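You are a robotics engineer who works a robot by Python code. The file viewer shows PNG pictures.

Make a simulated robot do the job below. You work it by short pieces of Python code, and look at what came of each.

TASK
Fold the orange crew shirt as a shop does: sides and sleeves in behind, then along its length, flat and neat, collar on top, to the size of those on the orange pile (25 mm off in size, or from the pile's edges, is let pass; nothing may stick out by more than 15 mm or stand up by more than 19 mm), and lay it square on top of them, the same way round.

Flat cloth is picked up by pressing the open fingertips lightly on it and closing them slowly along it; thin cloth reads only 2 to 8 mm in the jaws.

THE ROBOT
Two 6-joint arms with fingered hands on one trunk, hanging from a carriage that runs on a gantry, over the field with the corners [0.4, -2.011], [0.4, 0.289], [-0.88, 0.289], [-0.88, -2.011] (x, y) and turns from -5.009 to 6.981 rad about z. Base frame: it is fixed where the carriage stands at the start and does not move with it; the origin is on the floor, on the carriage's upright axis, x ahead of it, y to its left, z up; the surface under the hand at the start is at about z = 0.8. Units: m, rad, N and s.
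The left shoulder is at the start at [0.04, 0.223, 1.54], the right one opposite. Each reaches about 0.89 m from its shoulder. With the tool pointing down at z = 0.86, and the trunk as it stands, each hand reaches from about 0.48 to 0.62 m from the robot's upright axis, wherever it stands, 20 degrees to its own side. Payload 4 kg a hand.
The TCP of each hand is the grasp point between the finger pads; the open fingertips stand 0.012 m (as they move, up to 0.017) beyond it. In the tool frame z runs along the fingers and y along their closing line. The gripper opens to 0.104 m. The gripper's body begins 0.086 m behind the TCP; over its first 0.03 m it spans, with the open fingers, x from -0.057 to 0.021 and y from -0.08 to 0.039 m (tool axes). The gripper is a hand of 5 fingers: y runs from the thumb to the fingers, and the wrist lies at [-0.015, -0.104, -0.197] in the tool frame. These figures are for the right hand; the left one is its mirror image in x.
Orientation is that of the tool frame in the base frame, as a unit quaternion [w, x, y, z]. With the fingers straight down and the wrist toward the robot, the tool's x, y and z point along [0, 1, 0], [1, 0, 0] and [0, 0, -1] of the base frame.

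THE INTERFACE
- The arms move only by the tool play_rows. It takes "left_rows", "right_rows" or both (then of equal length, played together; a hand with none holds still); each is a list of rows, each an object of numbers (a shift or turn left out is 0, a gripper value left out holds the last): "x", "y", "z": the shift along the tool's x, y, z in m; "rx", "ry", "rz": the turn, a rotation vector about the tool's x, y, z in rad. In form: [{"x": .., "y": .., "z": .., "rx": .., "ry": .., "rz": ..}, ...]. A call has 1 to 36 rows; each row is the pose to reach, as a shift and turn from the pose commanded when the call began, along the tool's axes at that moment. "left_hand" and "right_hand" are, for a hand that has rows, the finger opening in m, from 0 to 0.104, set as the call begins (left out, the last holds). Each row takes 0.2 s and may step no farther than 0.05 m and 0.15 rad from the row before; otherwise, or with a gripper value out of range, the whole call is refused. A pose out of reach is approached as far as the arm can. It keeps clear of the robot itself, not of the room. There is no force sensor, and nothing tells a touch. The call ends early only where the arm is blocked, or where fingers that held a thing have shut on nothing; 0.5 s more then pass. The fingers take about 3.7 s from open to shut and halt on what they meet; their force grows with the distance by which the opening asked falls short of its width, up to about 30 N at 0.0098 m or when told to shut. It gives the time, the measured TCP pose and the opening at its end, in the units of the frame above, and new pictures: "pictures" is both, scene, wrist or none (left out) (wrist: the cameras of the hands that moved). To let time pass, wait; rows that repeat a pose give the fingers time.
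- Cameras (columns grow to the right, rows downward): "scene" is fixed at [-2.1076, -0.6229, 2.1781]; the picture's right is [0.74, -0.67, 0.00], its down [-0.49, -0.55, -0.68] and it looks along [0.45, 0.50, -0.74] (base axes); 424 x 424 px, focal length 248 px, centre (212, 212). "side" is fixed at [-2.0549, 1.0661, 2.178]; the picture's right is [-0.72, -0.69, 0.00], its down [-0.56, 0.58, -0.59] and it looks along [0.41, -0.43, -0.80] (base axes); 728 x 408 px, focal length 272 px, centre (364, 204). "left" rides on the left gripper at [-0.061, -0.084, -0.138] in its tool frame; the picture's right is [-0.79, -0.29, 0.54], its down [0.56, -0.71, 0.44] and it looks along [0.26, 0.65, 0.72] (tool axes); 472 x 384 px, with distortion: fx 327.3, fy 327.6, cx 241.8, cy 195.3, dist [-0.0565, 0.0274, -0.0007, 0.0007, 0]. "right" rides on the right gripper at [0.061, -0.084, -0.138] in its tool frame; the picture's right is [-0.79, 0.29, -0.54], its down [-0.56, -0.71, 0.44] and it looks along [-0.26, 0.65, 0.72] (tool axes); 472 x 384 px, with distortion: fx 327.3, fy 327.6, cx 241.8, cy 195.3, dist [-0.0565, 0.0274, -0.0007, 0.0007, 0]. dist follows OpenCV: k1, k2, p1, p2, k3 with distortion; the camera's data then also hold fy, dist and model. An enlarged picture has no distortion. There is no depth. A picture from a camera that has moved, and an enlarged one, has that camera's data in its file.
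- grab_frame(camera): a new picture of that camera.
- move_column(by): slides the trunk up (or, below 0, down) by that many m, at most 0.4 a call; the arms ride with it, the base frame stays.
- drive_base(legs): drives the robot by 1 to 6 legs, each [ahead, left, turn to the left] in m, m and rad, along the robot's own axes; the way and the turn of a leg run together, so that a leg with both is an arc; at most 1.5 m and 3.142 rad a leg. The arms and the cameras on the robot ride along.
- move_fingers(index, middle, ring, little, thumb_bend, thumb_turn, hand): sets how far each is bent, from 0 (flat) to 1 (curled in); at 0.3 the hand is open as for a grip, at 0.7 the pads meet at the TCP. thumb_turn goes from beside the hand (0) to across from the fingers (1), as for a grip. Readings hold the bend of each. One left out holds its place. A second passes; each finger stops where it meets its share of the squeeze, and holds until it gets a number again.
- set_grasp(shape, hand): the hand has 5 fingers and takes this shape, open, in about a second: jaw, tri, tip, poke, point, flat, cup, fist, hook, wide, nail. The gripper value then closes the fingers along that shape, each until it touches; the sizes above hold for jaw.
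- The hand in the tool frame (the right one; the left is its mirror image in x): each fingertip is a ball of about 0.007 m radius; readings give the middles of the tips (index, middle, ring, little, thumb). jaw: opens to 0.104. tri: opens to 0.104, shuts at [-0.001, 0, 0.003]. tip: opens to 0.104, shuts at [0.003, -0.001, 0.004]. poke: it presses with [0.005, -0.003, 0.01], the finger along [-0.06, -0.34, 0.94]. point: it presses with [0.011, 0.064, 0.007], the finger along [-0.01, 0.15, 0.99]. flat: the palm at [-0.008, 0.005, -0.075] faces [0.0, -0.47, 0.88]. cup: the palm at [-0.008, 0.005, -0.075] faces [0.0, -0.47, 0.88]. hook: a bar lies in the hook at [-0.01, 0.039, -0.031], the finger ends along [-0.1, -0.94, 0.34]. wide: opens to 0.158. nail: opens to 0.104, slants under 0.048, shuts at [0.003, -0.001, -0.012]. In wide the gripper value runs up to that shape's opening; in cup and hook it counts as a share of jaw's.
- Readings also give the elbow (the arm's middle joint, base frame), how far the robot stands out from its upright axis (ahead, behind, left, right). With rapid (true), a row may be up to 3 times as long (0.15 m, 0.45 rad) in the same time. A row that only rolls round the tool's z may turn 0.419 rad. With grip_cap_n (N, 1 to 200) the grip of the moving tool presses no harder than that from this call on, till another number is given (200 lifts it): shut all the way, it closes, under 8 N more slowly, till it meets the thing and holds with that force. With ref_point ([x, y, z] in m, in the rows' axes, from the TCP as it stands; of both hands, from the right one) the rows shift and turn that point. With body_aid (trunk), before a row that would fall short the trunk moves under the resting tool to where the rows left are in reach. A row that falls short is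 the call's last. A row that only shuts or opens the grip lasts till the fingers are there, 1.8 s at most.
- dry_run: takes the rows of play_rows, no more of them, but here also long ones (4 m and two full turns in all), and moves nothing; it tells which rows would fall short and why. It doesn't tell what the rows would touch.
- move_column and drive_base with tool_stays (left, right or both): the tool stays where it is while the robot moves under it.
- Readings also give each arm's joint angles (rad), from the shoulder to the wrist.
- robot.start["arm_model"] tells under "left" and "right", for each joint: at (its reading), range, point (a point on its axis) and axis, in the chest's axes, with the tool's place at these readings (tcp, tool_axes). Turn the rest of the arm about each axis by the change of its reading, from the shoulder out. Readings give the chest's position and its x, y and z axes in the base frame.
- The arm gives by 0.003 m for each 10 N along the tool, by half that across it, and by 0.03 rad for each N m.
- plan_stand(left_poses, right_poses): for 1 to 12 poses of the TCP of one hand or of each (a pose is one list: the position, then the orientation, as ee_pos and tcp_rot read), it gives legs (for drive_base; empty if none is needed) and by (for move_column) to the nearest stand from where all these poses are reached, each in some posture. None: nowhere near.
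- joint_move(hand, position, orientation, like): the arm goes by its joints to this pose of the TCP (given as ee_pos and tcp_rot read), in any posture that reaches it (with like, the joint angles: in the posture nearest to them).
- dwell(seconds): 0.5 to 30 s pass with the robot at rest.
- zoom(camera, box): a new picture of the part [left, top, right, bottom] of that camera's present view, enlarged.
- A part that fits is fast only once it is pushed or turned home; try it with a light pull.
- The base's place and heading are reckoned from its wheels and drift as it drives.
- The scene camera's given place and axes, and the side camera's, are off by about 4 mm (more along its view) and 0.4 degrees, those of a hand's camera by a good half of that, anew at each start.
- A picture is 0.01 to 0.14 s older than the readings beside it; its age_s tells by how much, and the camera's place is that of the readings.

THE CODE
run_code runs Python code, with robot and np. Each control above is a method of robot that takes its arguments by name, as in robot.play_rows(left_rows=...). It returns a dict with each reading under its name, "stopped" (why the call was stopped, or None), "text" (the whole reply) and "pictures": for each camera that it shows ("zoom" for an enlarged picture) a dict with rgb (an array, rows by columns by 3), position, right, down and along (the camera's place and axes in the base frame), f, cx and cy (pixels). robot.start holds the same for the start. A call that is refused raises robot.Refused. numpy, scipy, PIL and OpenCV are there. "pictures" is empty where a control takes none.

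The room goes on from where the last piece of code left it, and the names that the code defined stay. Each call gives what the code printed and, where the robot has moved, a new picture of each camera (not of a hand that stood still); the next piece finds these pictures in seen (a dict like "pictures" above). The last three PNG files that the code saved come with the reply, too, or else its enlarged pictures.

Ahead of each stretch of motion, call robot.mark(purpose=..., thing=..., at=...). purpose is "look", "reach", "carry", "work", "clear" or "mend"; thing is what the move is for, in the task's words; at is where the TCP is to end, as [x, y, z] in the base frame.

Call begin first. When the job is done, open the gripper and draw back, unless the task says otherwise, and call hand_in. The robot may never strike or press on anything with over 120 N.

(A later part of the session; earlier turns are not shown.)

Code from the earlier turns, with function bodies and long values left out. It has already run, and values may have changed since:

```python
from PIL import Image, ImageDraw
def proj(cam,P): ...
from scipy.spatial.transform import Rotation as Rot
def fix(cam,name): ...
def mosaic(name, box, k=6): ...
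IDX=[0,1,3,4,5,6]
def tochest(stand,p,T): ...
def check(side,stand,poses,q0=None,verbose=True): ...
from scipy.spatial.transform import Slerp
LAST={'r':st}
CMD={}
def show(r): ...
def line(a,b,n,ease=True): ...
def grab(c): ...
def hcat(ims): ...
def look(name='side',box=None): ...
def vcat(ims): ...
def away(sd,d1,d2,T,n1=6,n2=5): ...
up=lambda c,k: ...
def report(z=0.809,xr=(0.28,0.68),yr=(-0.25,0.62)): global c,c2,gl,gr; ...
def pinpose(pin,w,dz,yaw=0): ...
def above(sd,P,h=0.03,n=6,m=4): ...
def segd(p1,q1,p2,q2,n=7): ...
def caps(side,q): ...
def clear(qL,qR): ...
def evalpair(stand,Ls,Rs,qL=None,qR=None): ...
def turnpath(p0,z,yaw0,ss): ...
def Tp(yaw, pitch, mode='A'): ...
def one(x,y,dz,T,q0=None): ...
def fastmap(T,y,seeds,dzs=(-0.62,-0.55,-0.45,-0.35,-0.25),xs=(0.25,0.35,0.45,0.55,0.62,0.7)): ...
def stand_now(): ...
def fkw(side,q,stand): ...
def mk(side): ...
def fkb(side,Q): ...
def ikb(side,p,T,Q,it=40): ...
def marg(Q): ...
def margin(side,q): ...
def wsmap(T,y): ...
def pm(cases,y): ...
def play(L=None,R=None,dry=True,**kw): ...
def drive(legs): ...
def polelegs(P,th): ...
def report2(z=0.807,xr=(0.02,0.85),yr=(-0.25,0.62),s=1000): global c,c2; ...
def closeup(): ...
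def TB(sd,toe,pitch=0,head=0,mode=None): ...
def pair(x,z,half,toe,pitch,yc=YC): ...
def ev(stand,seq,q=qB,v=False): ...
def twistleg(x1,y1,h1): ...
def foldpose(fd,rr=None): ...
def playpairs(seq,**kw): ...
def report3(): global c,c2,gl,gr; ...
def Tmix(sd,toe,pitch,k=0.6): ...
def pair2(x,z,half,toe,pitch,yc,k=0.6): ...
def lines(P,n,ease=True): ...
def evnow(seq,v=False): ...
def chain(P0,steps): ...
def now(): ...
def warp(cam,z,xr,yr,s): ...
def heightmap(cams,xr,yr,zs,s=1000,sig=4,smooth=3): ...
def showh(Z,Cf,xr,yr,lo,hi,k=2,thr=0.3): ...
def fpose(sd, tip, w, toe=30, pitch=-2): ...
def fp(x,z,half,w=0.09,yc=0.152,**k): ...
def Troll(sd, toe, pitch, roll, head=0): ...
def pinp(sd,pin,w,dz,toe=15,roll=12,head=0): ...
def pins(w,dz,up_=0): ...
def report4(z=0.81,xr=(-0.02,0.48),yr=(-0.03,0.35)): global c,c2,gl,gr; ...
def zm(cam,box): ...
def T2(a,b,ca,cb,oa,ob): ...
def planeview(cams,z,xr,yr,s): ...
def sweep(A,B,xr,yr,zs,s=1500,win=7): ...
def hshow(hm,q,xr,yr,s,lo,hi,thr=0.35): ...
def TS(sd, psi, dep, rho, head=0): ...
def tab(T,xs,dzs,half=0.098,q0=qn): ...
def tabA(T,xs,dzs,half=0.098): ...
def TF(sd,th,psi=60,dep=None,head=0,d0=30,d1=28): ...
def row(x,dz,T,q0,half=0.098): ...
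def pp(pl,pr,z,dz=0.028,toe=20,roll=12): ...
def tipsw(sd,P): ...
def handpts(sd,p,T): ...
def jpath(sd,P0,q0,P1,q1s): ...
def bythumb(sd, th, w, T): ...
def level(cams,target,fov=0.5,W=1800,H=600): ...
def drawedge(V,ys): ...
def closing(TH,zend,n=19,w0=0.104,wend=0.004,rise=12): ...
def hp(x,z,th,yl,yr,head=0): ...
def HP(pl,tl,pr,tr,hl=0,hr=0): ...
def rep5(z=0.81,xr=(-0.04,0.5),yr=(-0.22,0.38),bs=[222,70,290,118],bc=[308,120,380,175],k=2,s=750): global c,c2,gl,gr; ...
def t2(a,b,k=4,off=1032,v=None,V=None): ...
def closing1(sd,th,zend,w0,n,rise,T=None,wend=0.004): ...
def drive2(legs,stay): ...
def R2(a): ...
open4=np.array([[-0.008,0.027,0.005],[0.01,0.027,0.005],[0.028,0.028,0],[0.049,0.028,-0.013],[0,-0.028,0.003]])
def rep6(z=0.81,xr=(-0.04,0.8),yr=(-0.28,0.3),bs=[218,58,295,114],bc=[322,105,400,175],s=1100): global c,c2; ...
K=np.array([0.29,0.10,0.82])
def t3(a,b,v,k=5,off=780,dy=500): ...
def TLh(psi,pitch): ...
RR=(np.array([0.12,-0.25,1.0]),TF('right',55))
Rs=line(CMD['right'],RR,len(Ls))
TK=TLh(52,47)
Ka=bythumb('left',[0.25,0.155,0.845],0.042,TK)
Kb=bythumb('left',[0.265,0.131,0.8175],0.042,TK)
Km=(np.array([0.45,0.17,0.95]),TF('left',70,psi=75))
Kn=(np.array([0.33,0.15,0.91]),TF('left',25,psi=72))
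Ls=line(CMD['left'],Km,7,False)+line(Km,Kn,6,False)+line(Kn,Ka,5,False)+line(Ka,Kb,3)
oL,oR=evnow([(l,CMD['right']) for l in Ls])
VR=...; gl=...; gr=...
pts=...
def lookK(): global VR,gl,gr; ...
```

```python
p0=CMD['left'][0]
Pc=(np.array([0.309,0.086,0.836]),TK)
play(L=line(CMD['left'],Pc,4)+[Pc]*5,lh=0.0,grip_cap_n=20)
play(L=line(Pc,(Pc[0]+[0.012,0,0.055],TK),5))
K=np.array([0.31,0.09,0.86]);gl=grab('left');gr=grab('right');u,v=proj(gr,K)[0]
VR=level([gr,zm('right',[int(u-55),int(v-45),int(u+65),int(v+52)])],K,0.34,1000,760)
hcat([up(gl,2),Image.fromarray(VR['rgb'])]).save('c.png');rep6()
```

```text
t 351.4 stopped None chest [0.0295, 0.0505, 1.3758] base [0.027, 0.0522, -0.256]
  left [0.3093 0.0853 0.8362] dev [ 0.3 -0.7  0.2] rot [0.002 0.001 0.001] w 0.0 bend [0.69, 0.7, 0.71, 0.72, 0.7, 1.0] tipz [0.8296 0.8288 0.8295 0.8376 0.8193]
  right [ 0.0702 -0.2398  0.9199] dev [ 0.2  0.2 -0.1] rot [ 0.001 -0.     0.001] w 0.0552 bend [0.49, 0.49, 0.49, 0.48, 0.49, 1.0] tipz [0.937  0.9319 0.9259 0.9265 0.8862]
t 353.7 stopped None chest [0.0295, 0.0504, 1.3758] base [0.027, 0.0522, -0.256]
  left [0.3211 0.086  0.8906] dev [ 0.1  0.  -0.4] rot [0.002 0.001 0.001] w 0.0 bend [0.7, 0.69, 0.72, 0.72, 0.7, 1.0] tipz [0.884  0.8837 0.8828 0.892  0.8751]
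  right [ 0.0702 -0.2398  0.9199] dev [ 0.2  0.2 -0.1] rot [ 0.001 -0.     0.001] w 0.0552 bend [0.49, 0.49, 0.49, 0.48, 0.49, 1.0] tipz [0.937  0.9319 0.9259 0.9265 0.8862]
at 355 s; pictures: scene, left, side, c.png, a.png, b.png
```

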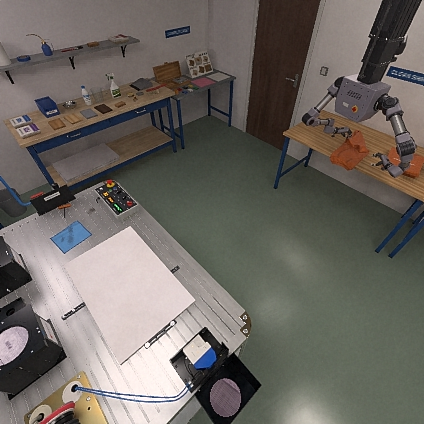

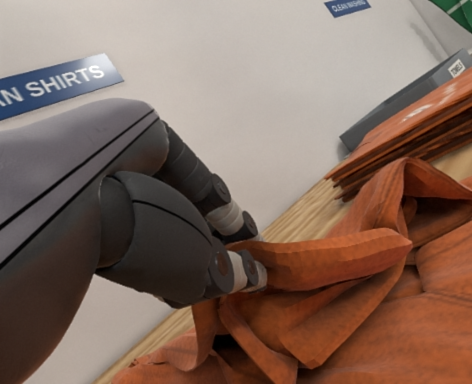

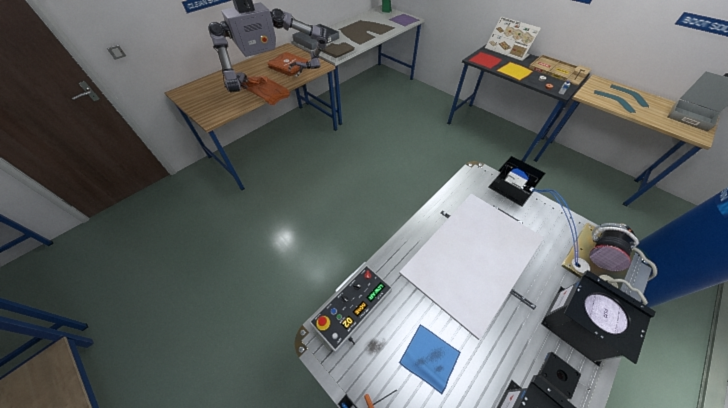

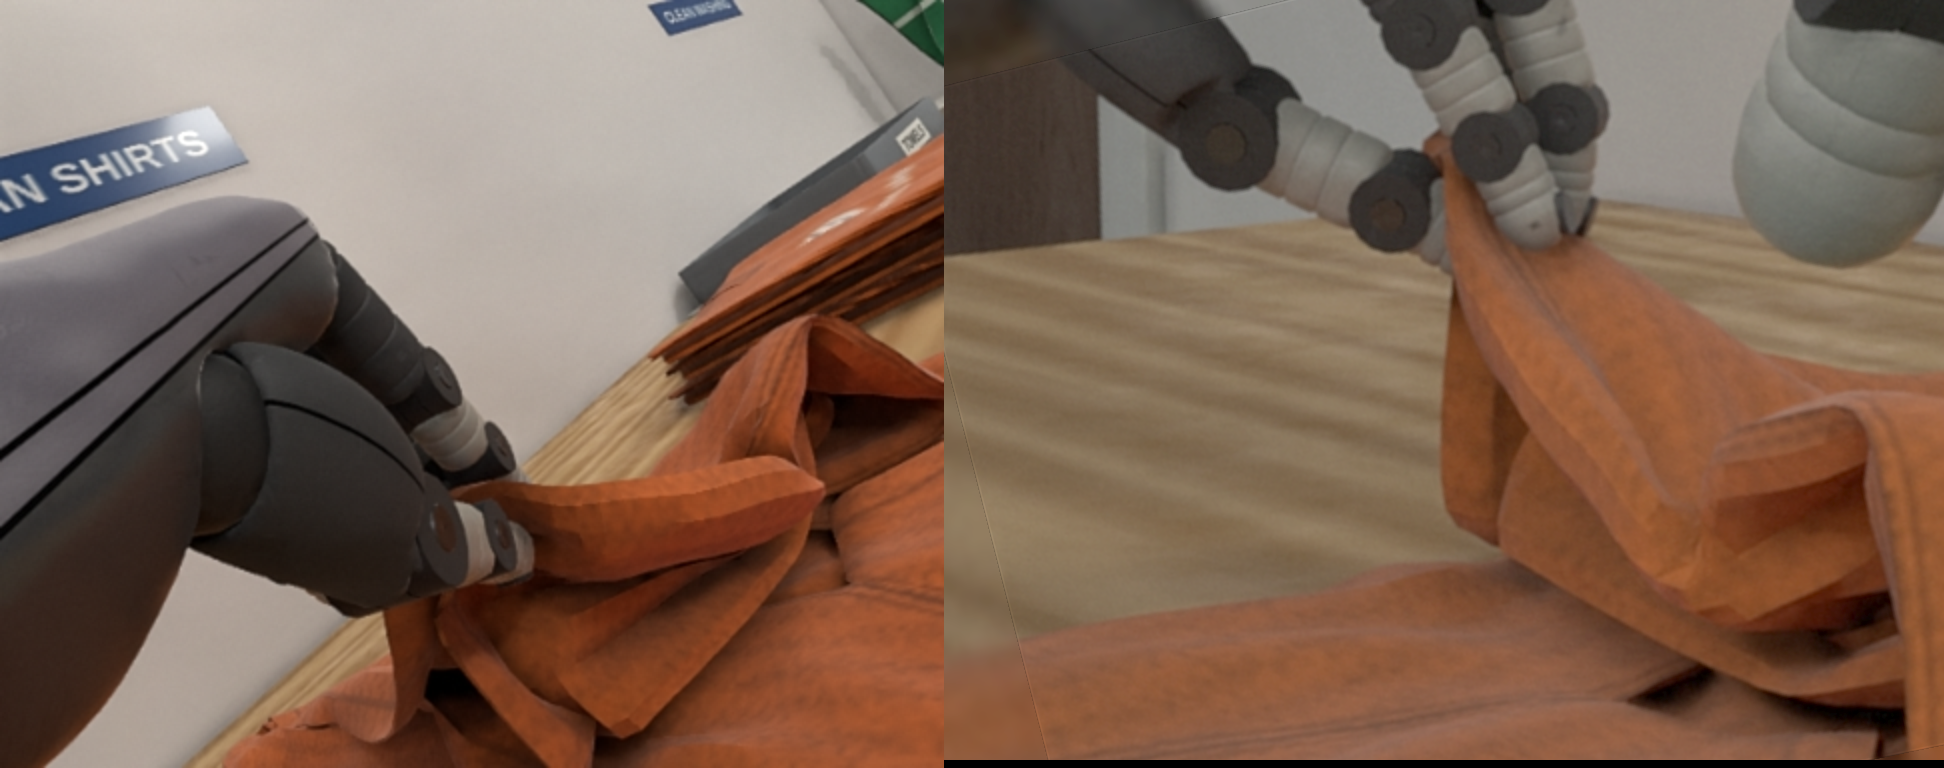

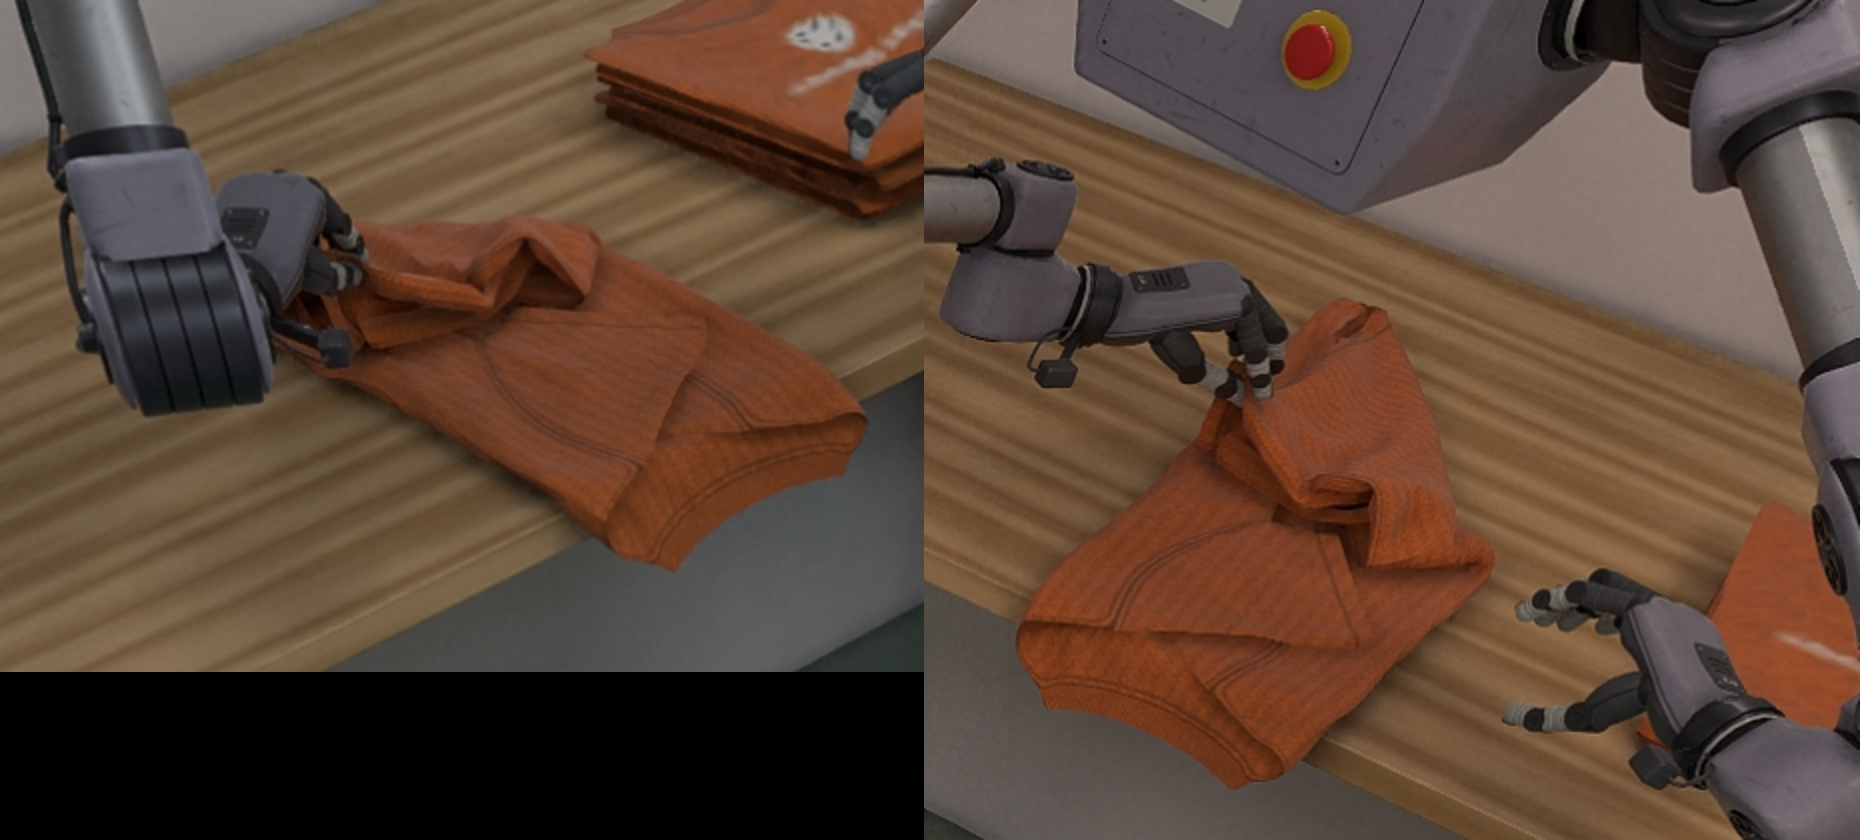

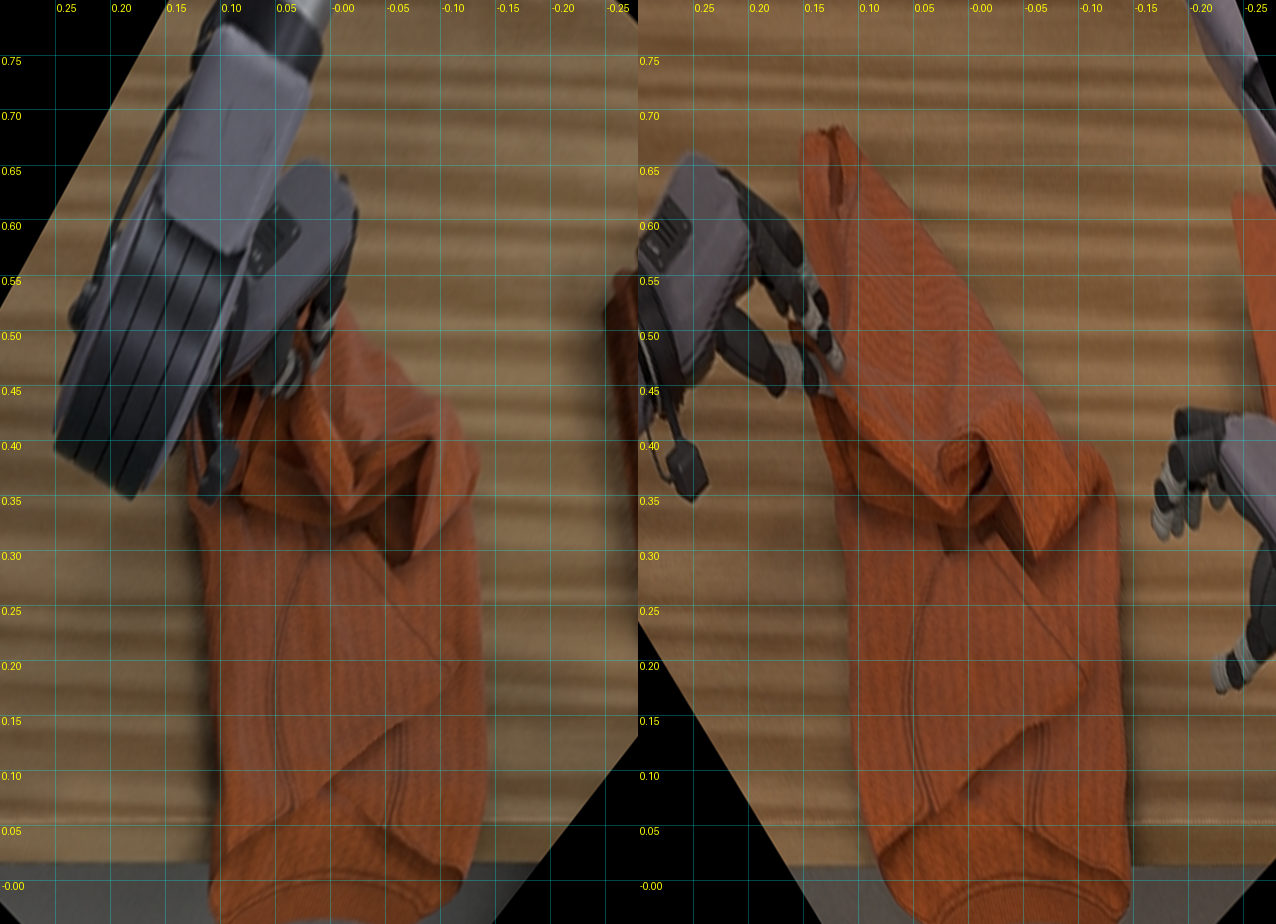

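```python
print(LAST['r']['right_joint angles'],LAST['r']['right_elbow'])
s0=stand_now()
def rel2w(st,p,T):
    Rz=Rot.from_euler('z',st[2]).as_matrix();return (Rz@np.array(p,float)+[st[0],st[1],st[3]],Rz@T)
RP=rel2w(s0,[0.33,-0.24,-0.40],TF('right',55))
W1=(np.array([0.42,0.035,0.99]),TLh(65,40))
seq=list(zip(line(CMD['left'],W1,9),line(CMD['right'],RP,9)));oL,oR=evnow(seq);print([(round(o[1],2),round(o[2],3)) for o in oR]);print([(round(o[1],2),round(o[2],3)) for o in oL])
for s1 in [(0.17,-0.02,-0.5,1.3758),(0.19,0.0,-0.55,1.3758)]:
    Pl=rel2w(s1,*tochest(s0,*W1));print(s1,Pl[0].round(3),rel2w(s1,*tochest(s0,*RP))[0].round(3))
    q_=oL[-1][3]
    for p,ps,pi in [((0.60,-0.12,0.98),85,30),((0.65,-0.17,0.92),92,28),((0.67,-0.10,0.92),100,32),((0.675,-0.03,0.83),110,45)]:
        o=check('left',s1,[(np.array(p),TLh(ps,pi))],q_,False)[0];q_=o[3];print('    ',p,ps,'e%.3f m%.2f s%.3f'%o[:3],o[3][IDX].round(2),o[4].round(2))
```

```text
[-0.887, 1.004, 0.0, 1.721, 2.754, -1.204, -2.039] [-0.179, -0.426, 1.235]
err 0.0001 margin 0.05 sv 0.051 clear 0.249
[(np.float64(0.09), np.float64(0.083)), (np.float64(0.07), np.float64(0.081)), (np.float64(0.05), np.float64(0.078)), (np.float64(0.05), np.float64(0.075)), (np.float64(0.08), np.float64(0.071)), (np.float64(0.13), np.float64(0.067)), (np.float64(0.21), np.float64(0.064)), (np.float64(0.31), np.float64(0.06)), (np.float64(0.4), np.float64(0.058))]
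[(np.float64(0.31), np.float64(0.051)), (np.float64(0.29), np.float64(0.056)), (np.float64(0.26), np.float64(0.063)), (np.float64(0.23), np.float64(0.07)), (np.float64(0.21), np.float64(0.077)), (np.float64(0.19), np.float64(0.082)), (np.float64(0.18), np.float64(0.084)), (np.float64(0.17), np.float64(0.086)), (np.float64(0.16), np.float64(0.087))]
(0.17, -0.02, -0.5, 1.3758) [ 0.544 -0.132  0.99 ] [ 0.345 -0.389  0.976]
     (0.6, -0.12, 0.98) 85 e0.000 m0.31 s0.097 [-0.15  0.12  2.18  1.01 -1.23 -0.85] [0.31 0.2  1.03]
     (0.65, -0.17, 0.92) 92 e0.000 m0.23 s0.120 [ 0.1   0.04  1.76  1.04 -1.29 -1.09] [0.37 0.14 1.04]
     (0.67, -0.1, 0.92) 100 e0.000 m0.50 s0.115 [ 0.12  0.31  1.65  1.45 -1.32 -1.25] [0.42 0.22 1.05]
     (0.675, -0.03, 0.83) 110 e0.000 m0.35 s0.036 [ 0.41  0.38  0.72  1.75 -1.66 -1.98] [0.51 0.19 1.1 ]
(0.19, 0.0, -0.55, 1.3758) [ 0.558 -0.13   0.99 ] [ 0.346 -0.377  0.976]
     (0.6, -0.12, 0.98) 85 e0.000 m0.24 s0.093 [-0.21  0.06  2.23  0.94 -1.22 -0.84] [0.32 0.21 1.03]
     (0.65, -0.17, 0.92) 92 e0.000 m0.21 s0.118 [ 0.04  0.02  1.83  0.99 -1.26 -1.06] [0.38 0.15 1.03]
     (0.67, -0.1, 0.92) 100 e0.000 m0.51 s0.114 [ 0.04  0.32  1.75  1.43 -1.26 -1.21] [0.43 0.24 1.05]
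     (0.675, -0.03, 0.83) 110 e0.000 m0.45 s0.061 [ 0.25  0.4   0.96  1.84 -1.56 -1.89] [0.5  0.23 1.08]
at 355 s; pictures: none, as the robot has not moved
```

```python
robot.mark(purpose='mend',thing='orange crew shirt, hem half',at=[0.65,-0.17,0.92])
playpairs(seq)
drive([twistleg(0.195,-0.005,-0.5)])
W2=(np.array([0.645,-0.165,0.925]),TLh(92,28))
Ls=line(CMD['left'],W2,7);evnow([(l,CMD['right']) for l in Ls]);play(L=Ls)
rep6();gl=grab('left');gr=grab('right');hcat([up(gl,2),up(gr,2)]).save('c.png')
```

```text
t 357.5 stopped None chest [0.0295, 0.0504, 1.3758] base [0.027, 0.0522, -0.256]
  left [0.4202 0.0338 0.9898] dev [ 0.2 -1.2 -0.2] rot [-0.001  0.004  0.004] w 0.0 bend [0.7, 0.68, 0.72, 0.72, 0.7, 1.0] tipz [0.9827 0.9822 0.9818 0.9921 0.9747]
  right [ 0.2899 -0.2637  0.9759] dev [-0.3 -0.2  0.1] rot [-0.    -0.002 -0.   ] w 0.0552 bend [0.49, 0.49, 0.49, 0.48, 0.49, 1.0] tipz [0.9867 0.9746 0.9627 0.9546 0.9527]
t 359.6 stopped None chest [0.1937, -0.0048, 1.3758] base [0.1945, -0.0063, -0.506]
  left [ 0.568  -0.1189  0.99  ] dev [ 0.1 -1.2  0. ] rot [-0.001  0.004  0.003] w 0.0 bend [0.7, 0.68, 0.72, 0.72, 0.7, 1.0] tipz [0.9829 0.9824 0.982  0.9923 0.9739]
  right [ 0.3676 -0.3741  0.976 ] dev [ 0.3 -0.   0.2] rot [-0.001 -0.002 -0.002] w 0.0552 bend [0.49, 0.49, 0.49, 0.48, 0.49, 1.0] tipz [0.9868 0.9747 0.9628 0.9547 0.9528]
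err 0.0000 margin 0.16 sv 0.058 clear 0.249
t 362.2 stopped None chest [0.194, -0.0049, 1.3758] base [0.195, -0.0066, -0.506]
  left [ 0.6449 -0.166   0.925 ] dev [-0.1 -1.   0. ] rot [-0.002  0.006  0.002] w 0.0 bend [0.7, 0.67, 0.72, 0.72, 0.7, 1.0] tipz [0.917  0.9169 0.9169 0.9286 0.9111]
  right [ 0.3677 -0.3742  0.9759] dev [ 0.4 -0.1  0.1] rot [-0.001 -0.002 -0.002] w 0.0552 bend [0.49, 0.49, 0.49, 0.48, 0.49, 1.0] tipz [0.9867 0.9746 0.9627 0.9546 0.9527]
at 363 s; pictures: scene, right, left, side, a.png, b.png, c.png
```

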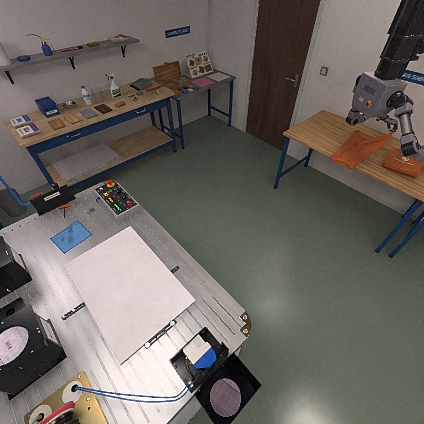

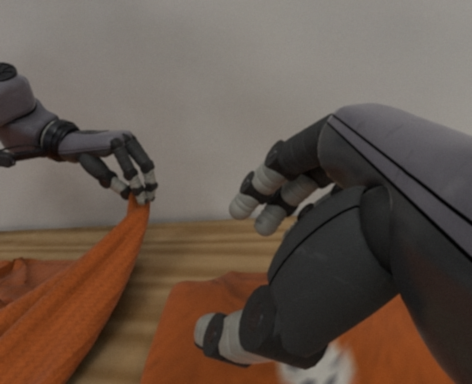

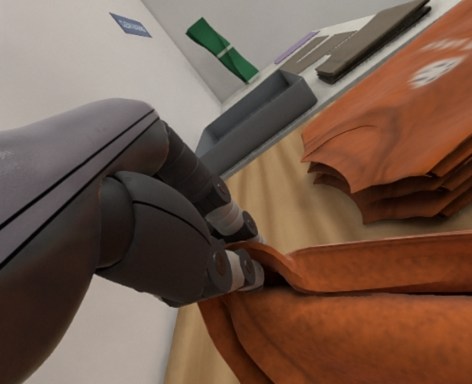

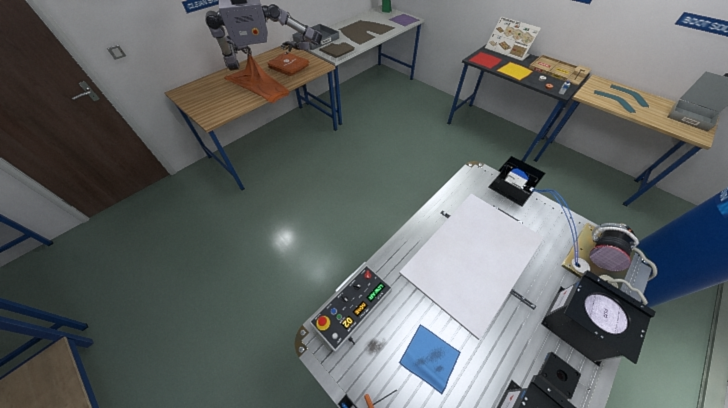

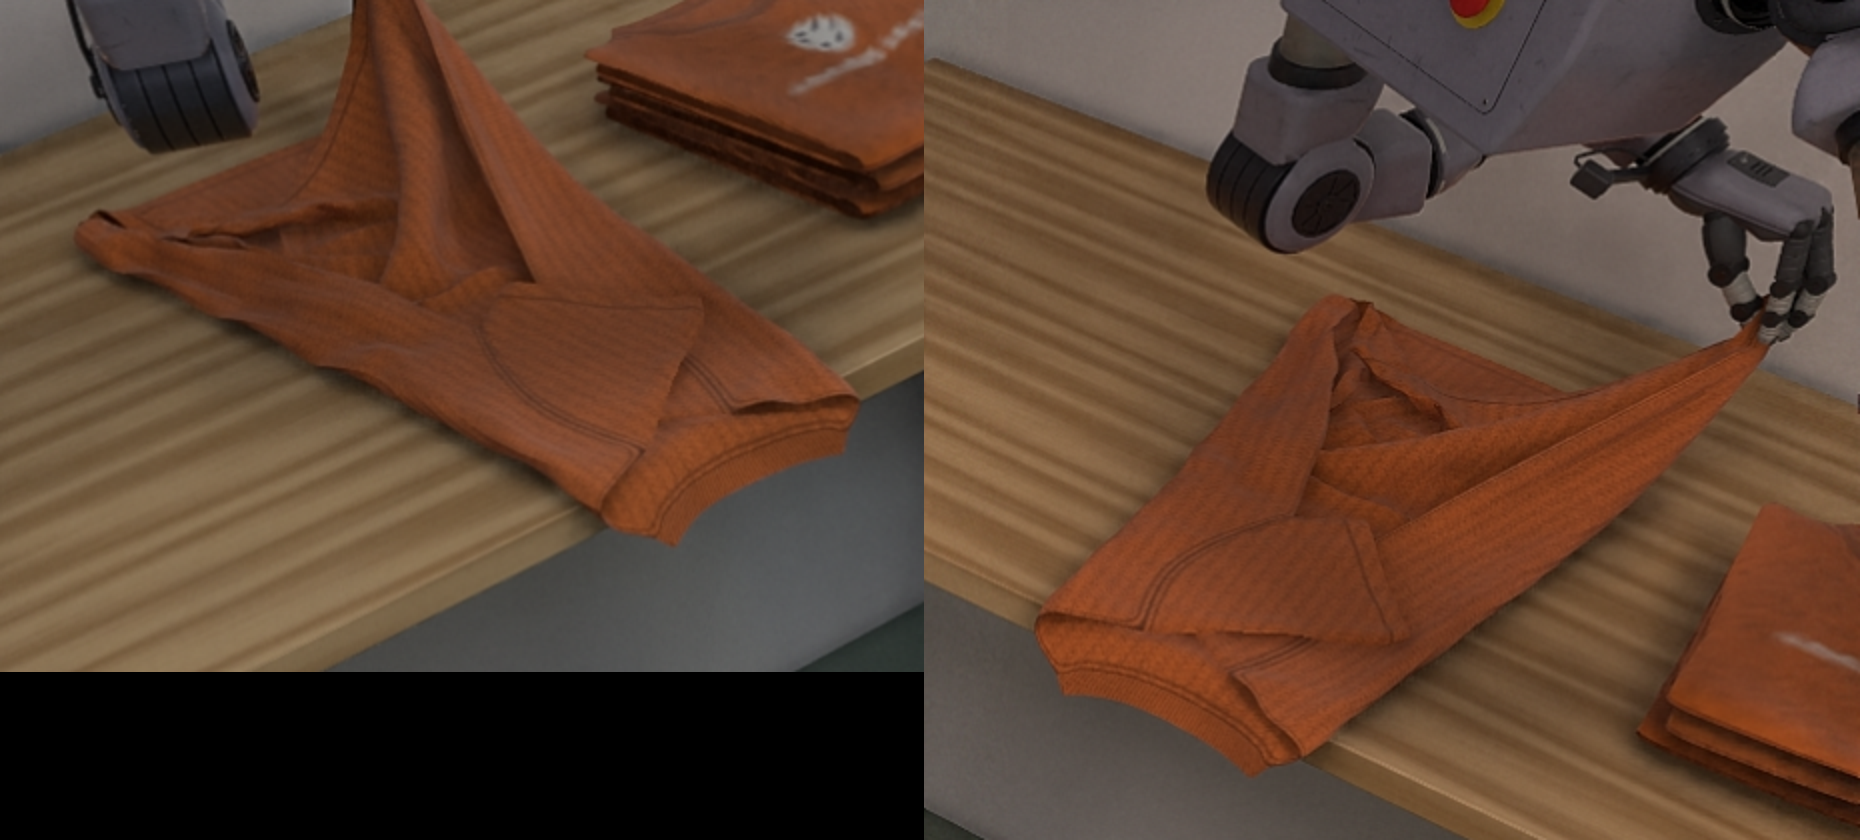

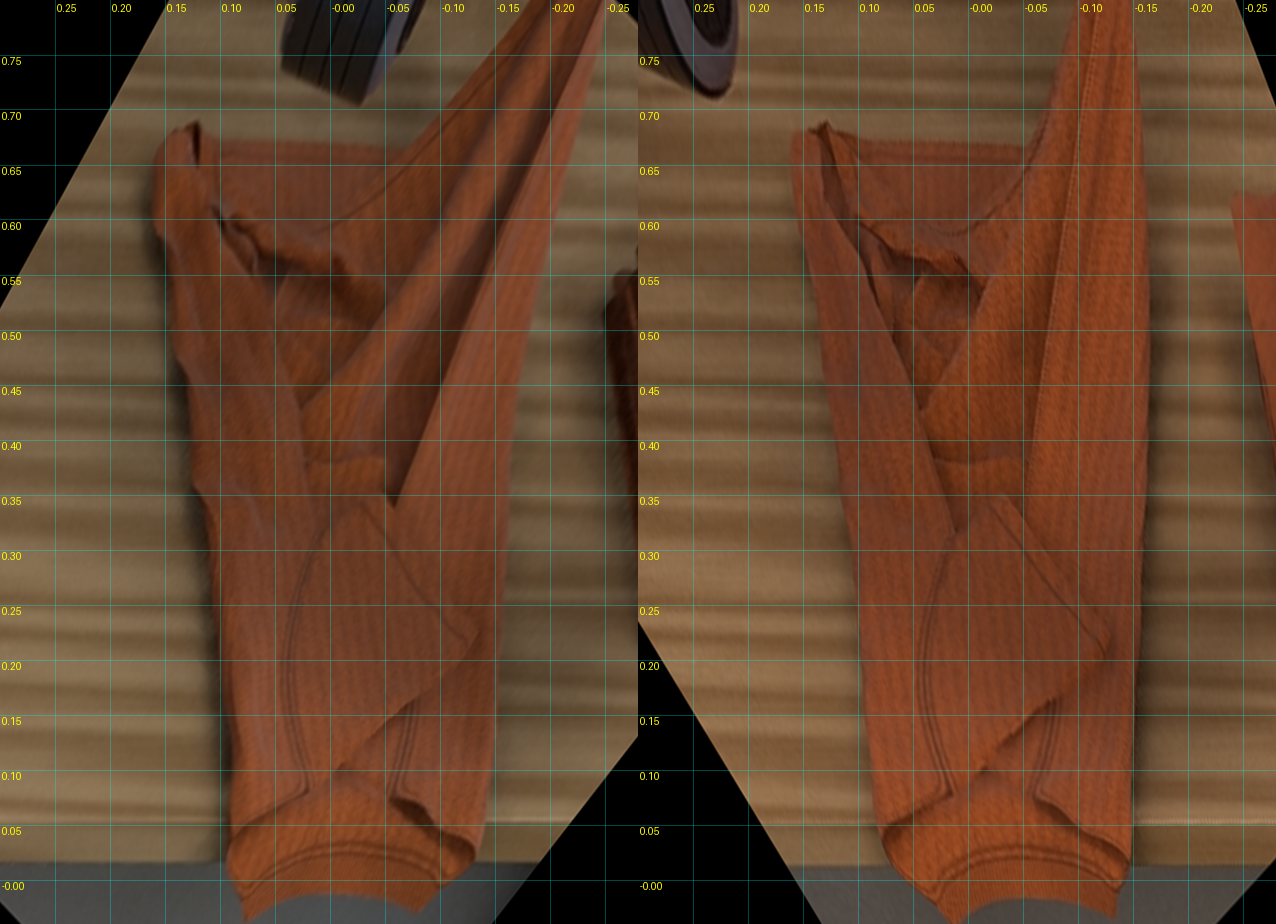

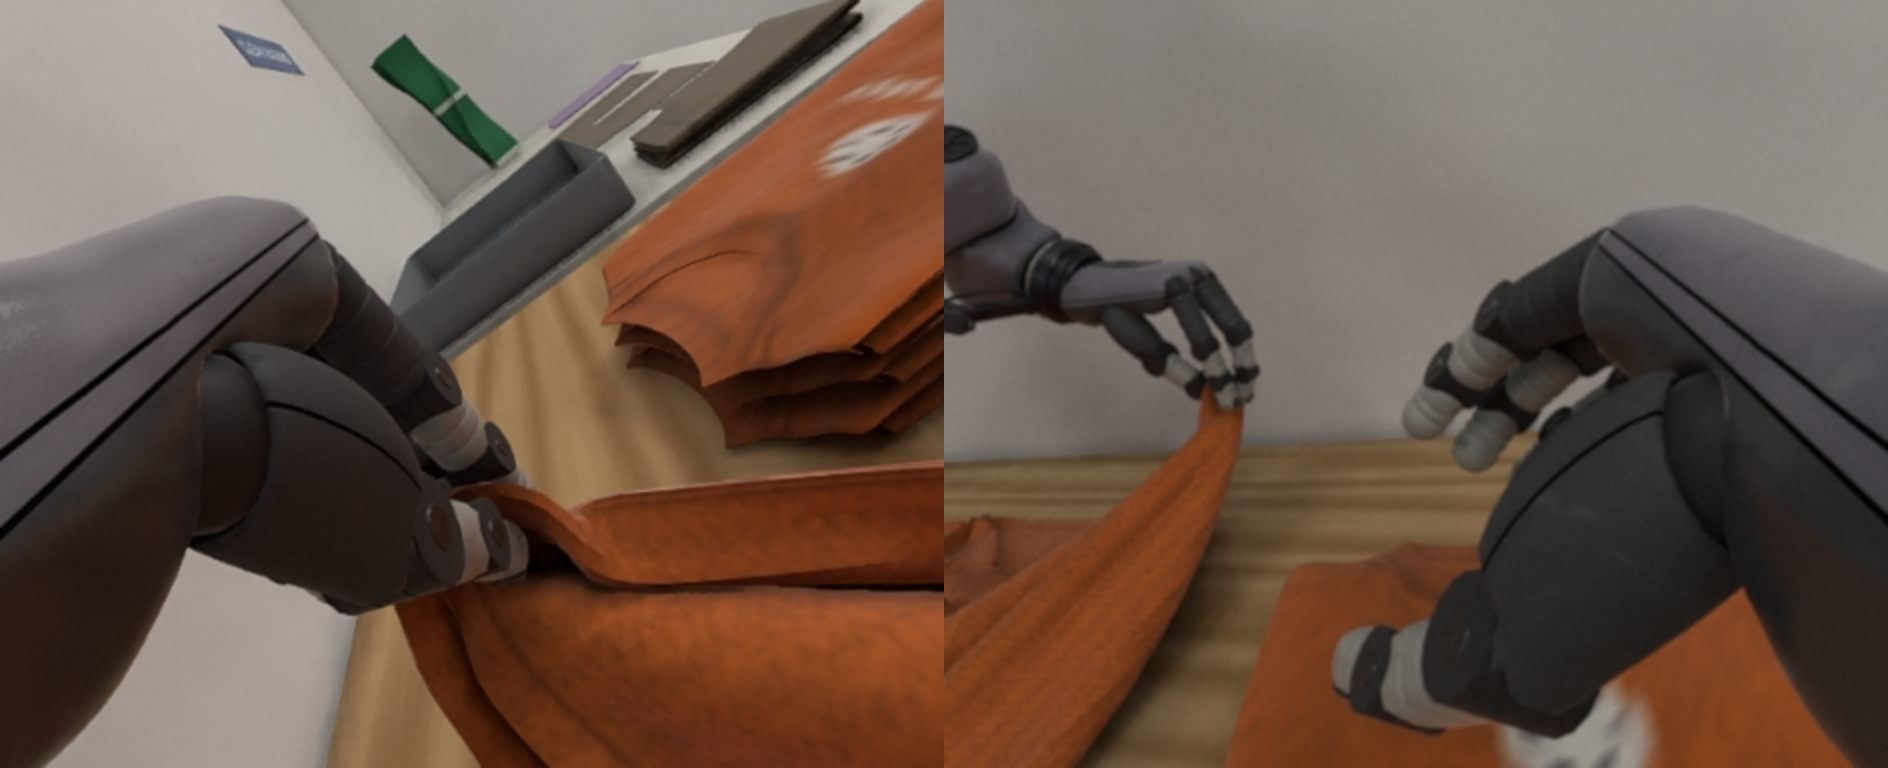

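```python
c=fix(mosaic('side',[222,68,256,92]),'side');c2=fix(mosaic('scene',[343,126,375,150]),'scene')
hcat([up(c,5),up(c2,5)]).save('a.png')
u,v=proj(gr,np.array([0.6,0.08,0.81]))[0];print(u,v)
VR=level([gr,zm('right',[0,240,80,305])],[0.6,0.04,0.81],0.3,1000,600);Image.fromarray(VR['rgb']).save('b.png')
```

```text
10.189495749001537 283.0951553097297
at 363 s; pictures: a.png, b.png
```

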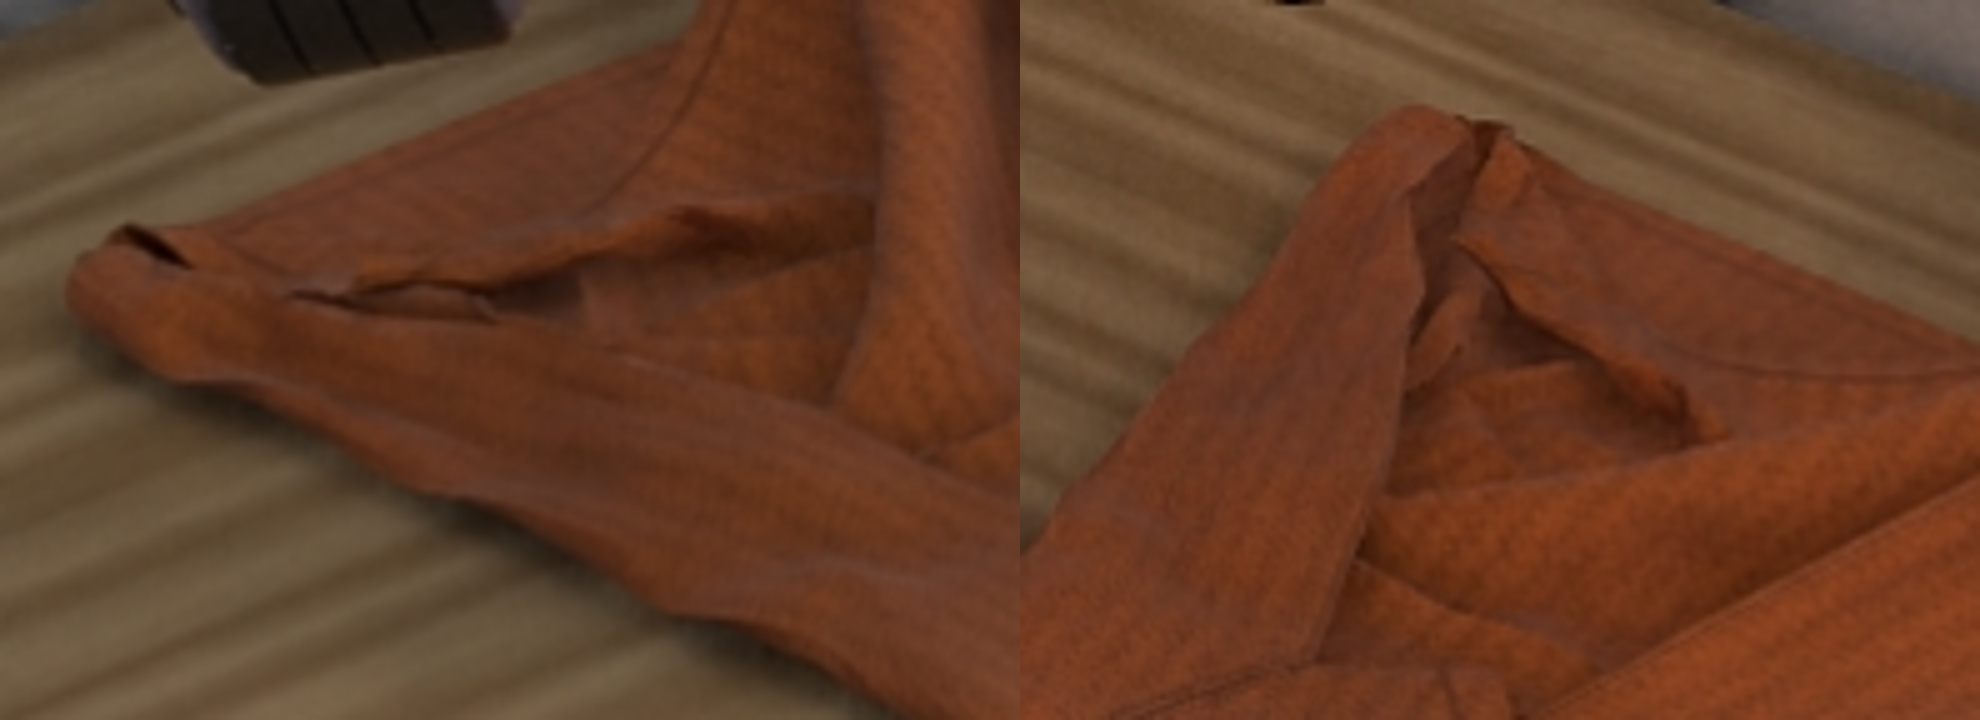

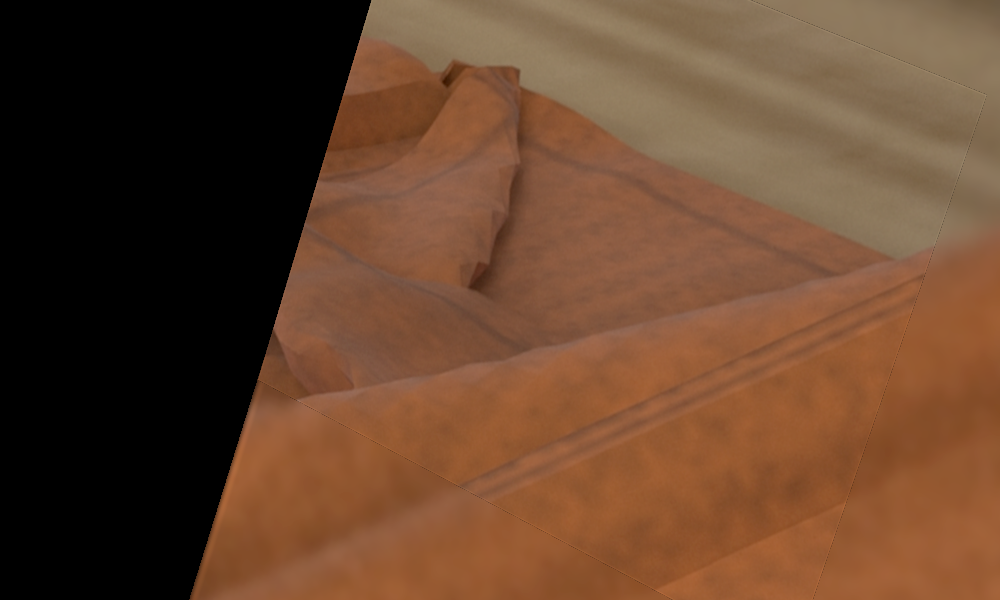

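```python
W3=(np.array([0.632,-0.238,0.84]),TLh(85,12))
Ls=line(CMD['left'],W3,8);oL,oR=evnow([(l,CMD['right']) for l in Ls]);print(oL[-1][3].round(2))
robot.mark(purpose='mend',thing='orange crew shirt, hem half',at=[0.632,-0.238,0.84])
if min(o[1] for o in oL)>0.02:
    play(L=Ls);rep6()
```

```text
err 0.0000 margin -0.16 sv 0.058 clear 0.220
[ 0.14 -0.35  0.    1.5   0.39 -1.17 -1.08]
at 363 s; pictures: none, as the robot has not moved
```

```python
for ps,pi in((92,28),(100,28),(105,24),(110,28)):
    W3=(np.array([0.632,-0.236,0.842]),TLh(ps,pi));Ls=line(CMD['left'],W3,8);oL,oR=evnow([(l,CMD['right']) for l in Ls]);print(ps,pi,oL[-1][3].round(2))
    if min(o[1] for o in oL)>0.05:
        play(L=Ls);rep6();break
```

```text
err 0.0000 margin 0.01 sv 0.058 clear 0.233
92 28 [ 0.13 -0.18  0.    1.47  0.9  -1.14 -1.33]
err 0.0000 margin 0.04 sv 0.058 clear 0.233
100 28 [ 0.21 -0.15  0.    1.38  0.96 -1.26 -1.4 ]
err 0.0000 margin 0.03 sv 0.058 clear 0.231
105 24 [ 0.26 -0.16  0.    1.34  0.89 -1.34 -1.41]
err 0.0000 margin 0.08 sv 0.058 clear 0.232
110 28 [ 0.31 -0.12  0.    1.24  1.02 -1.39 -1.51]
t 364.7 stopped None chest [0.1939, -0.0048, 1.3758] base [0.1949, -0.0065, -0.506]
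  left [ 0.6316 -0.2372  0.8421] dev [-0.4 -1.2  0.1] rot [-0.003  0.005  0.002] w 0.0 bend [0.7, 0.67, 0.72, 0.72, 0.7, 1.0] tipz [0.834  0.8341 0.8341 0.8458 0.8282]
  right [ 0.3674 -0.3739  0.9758] dev [0.1 0.2 0. ] rot [-0.001 -0.002 -0.002] w 0.0552 bend [0.49, 0.49, 0.49, 0.48, 0.49, 1.0] tipz [0.9866 0.9745 0.9626 0.9545 0.9526]
at 365 s; pictures: scene, left, side, a.png, b.png
```

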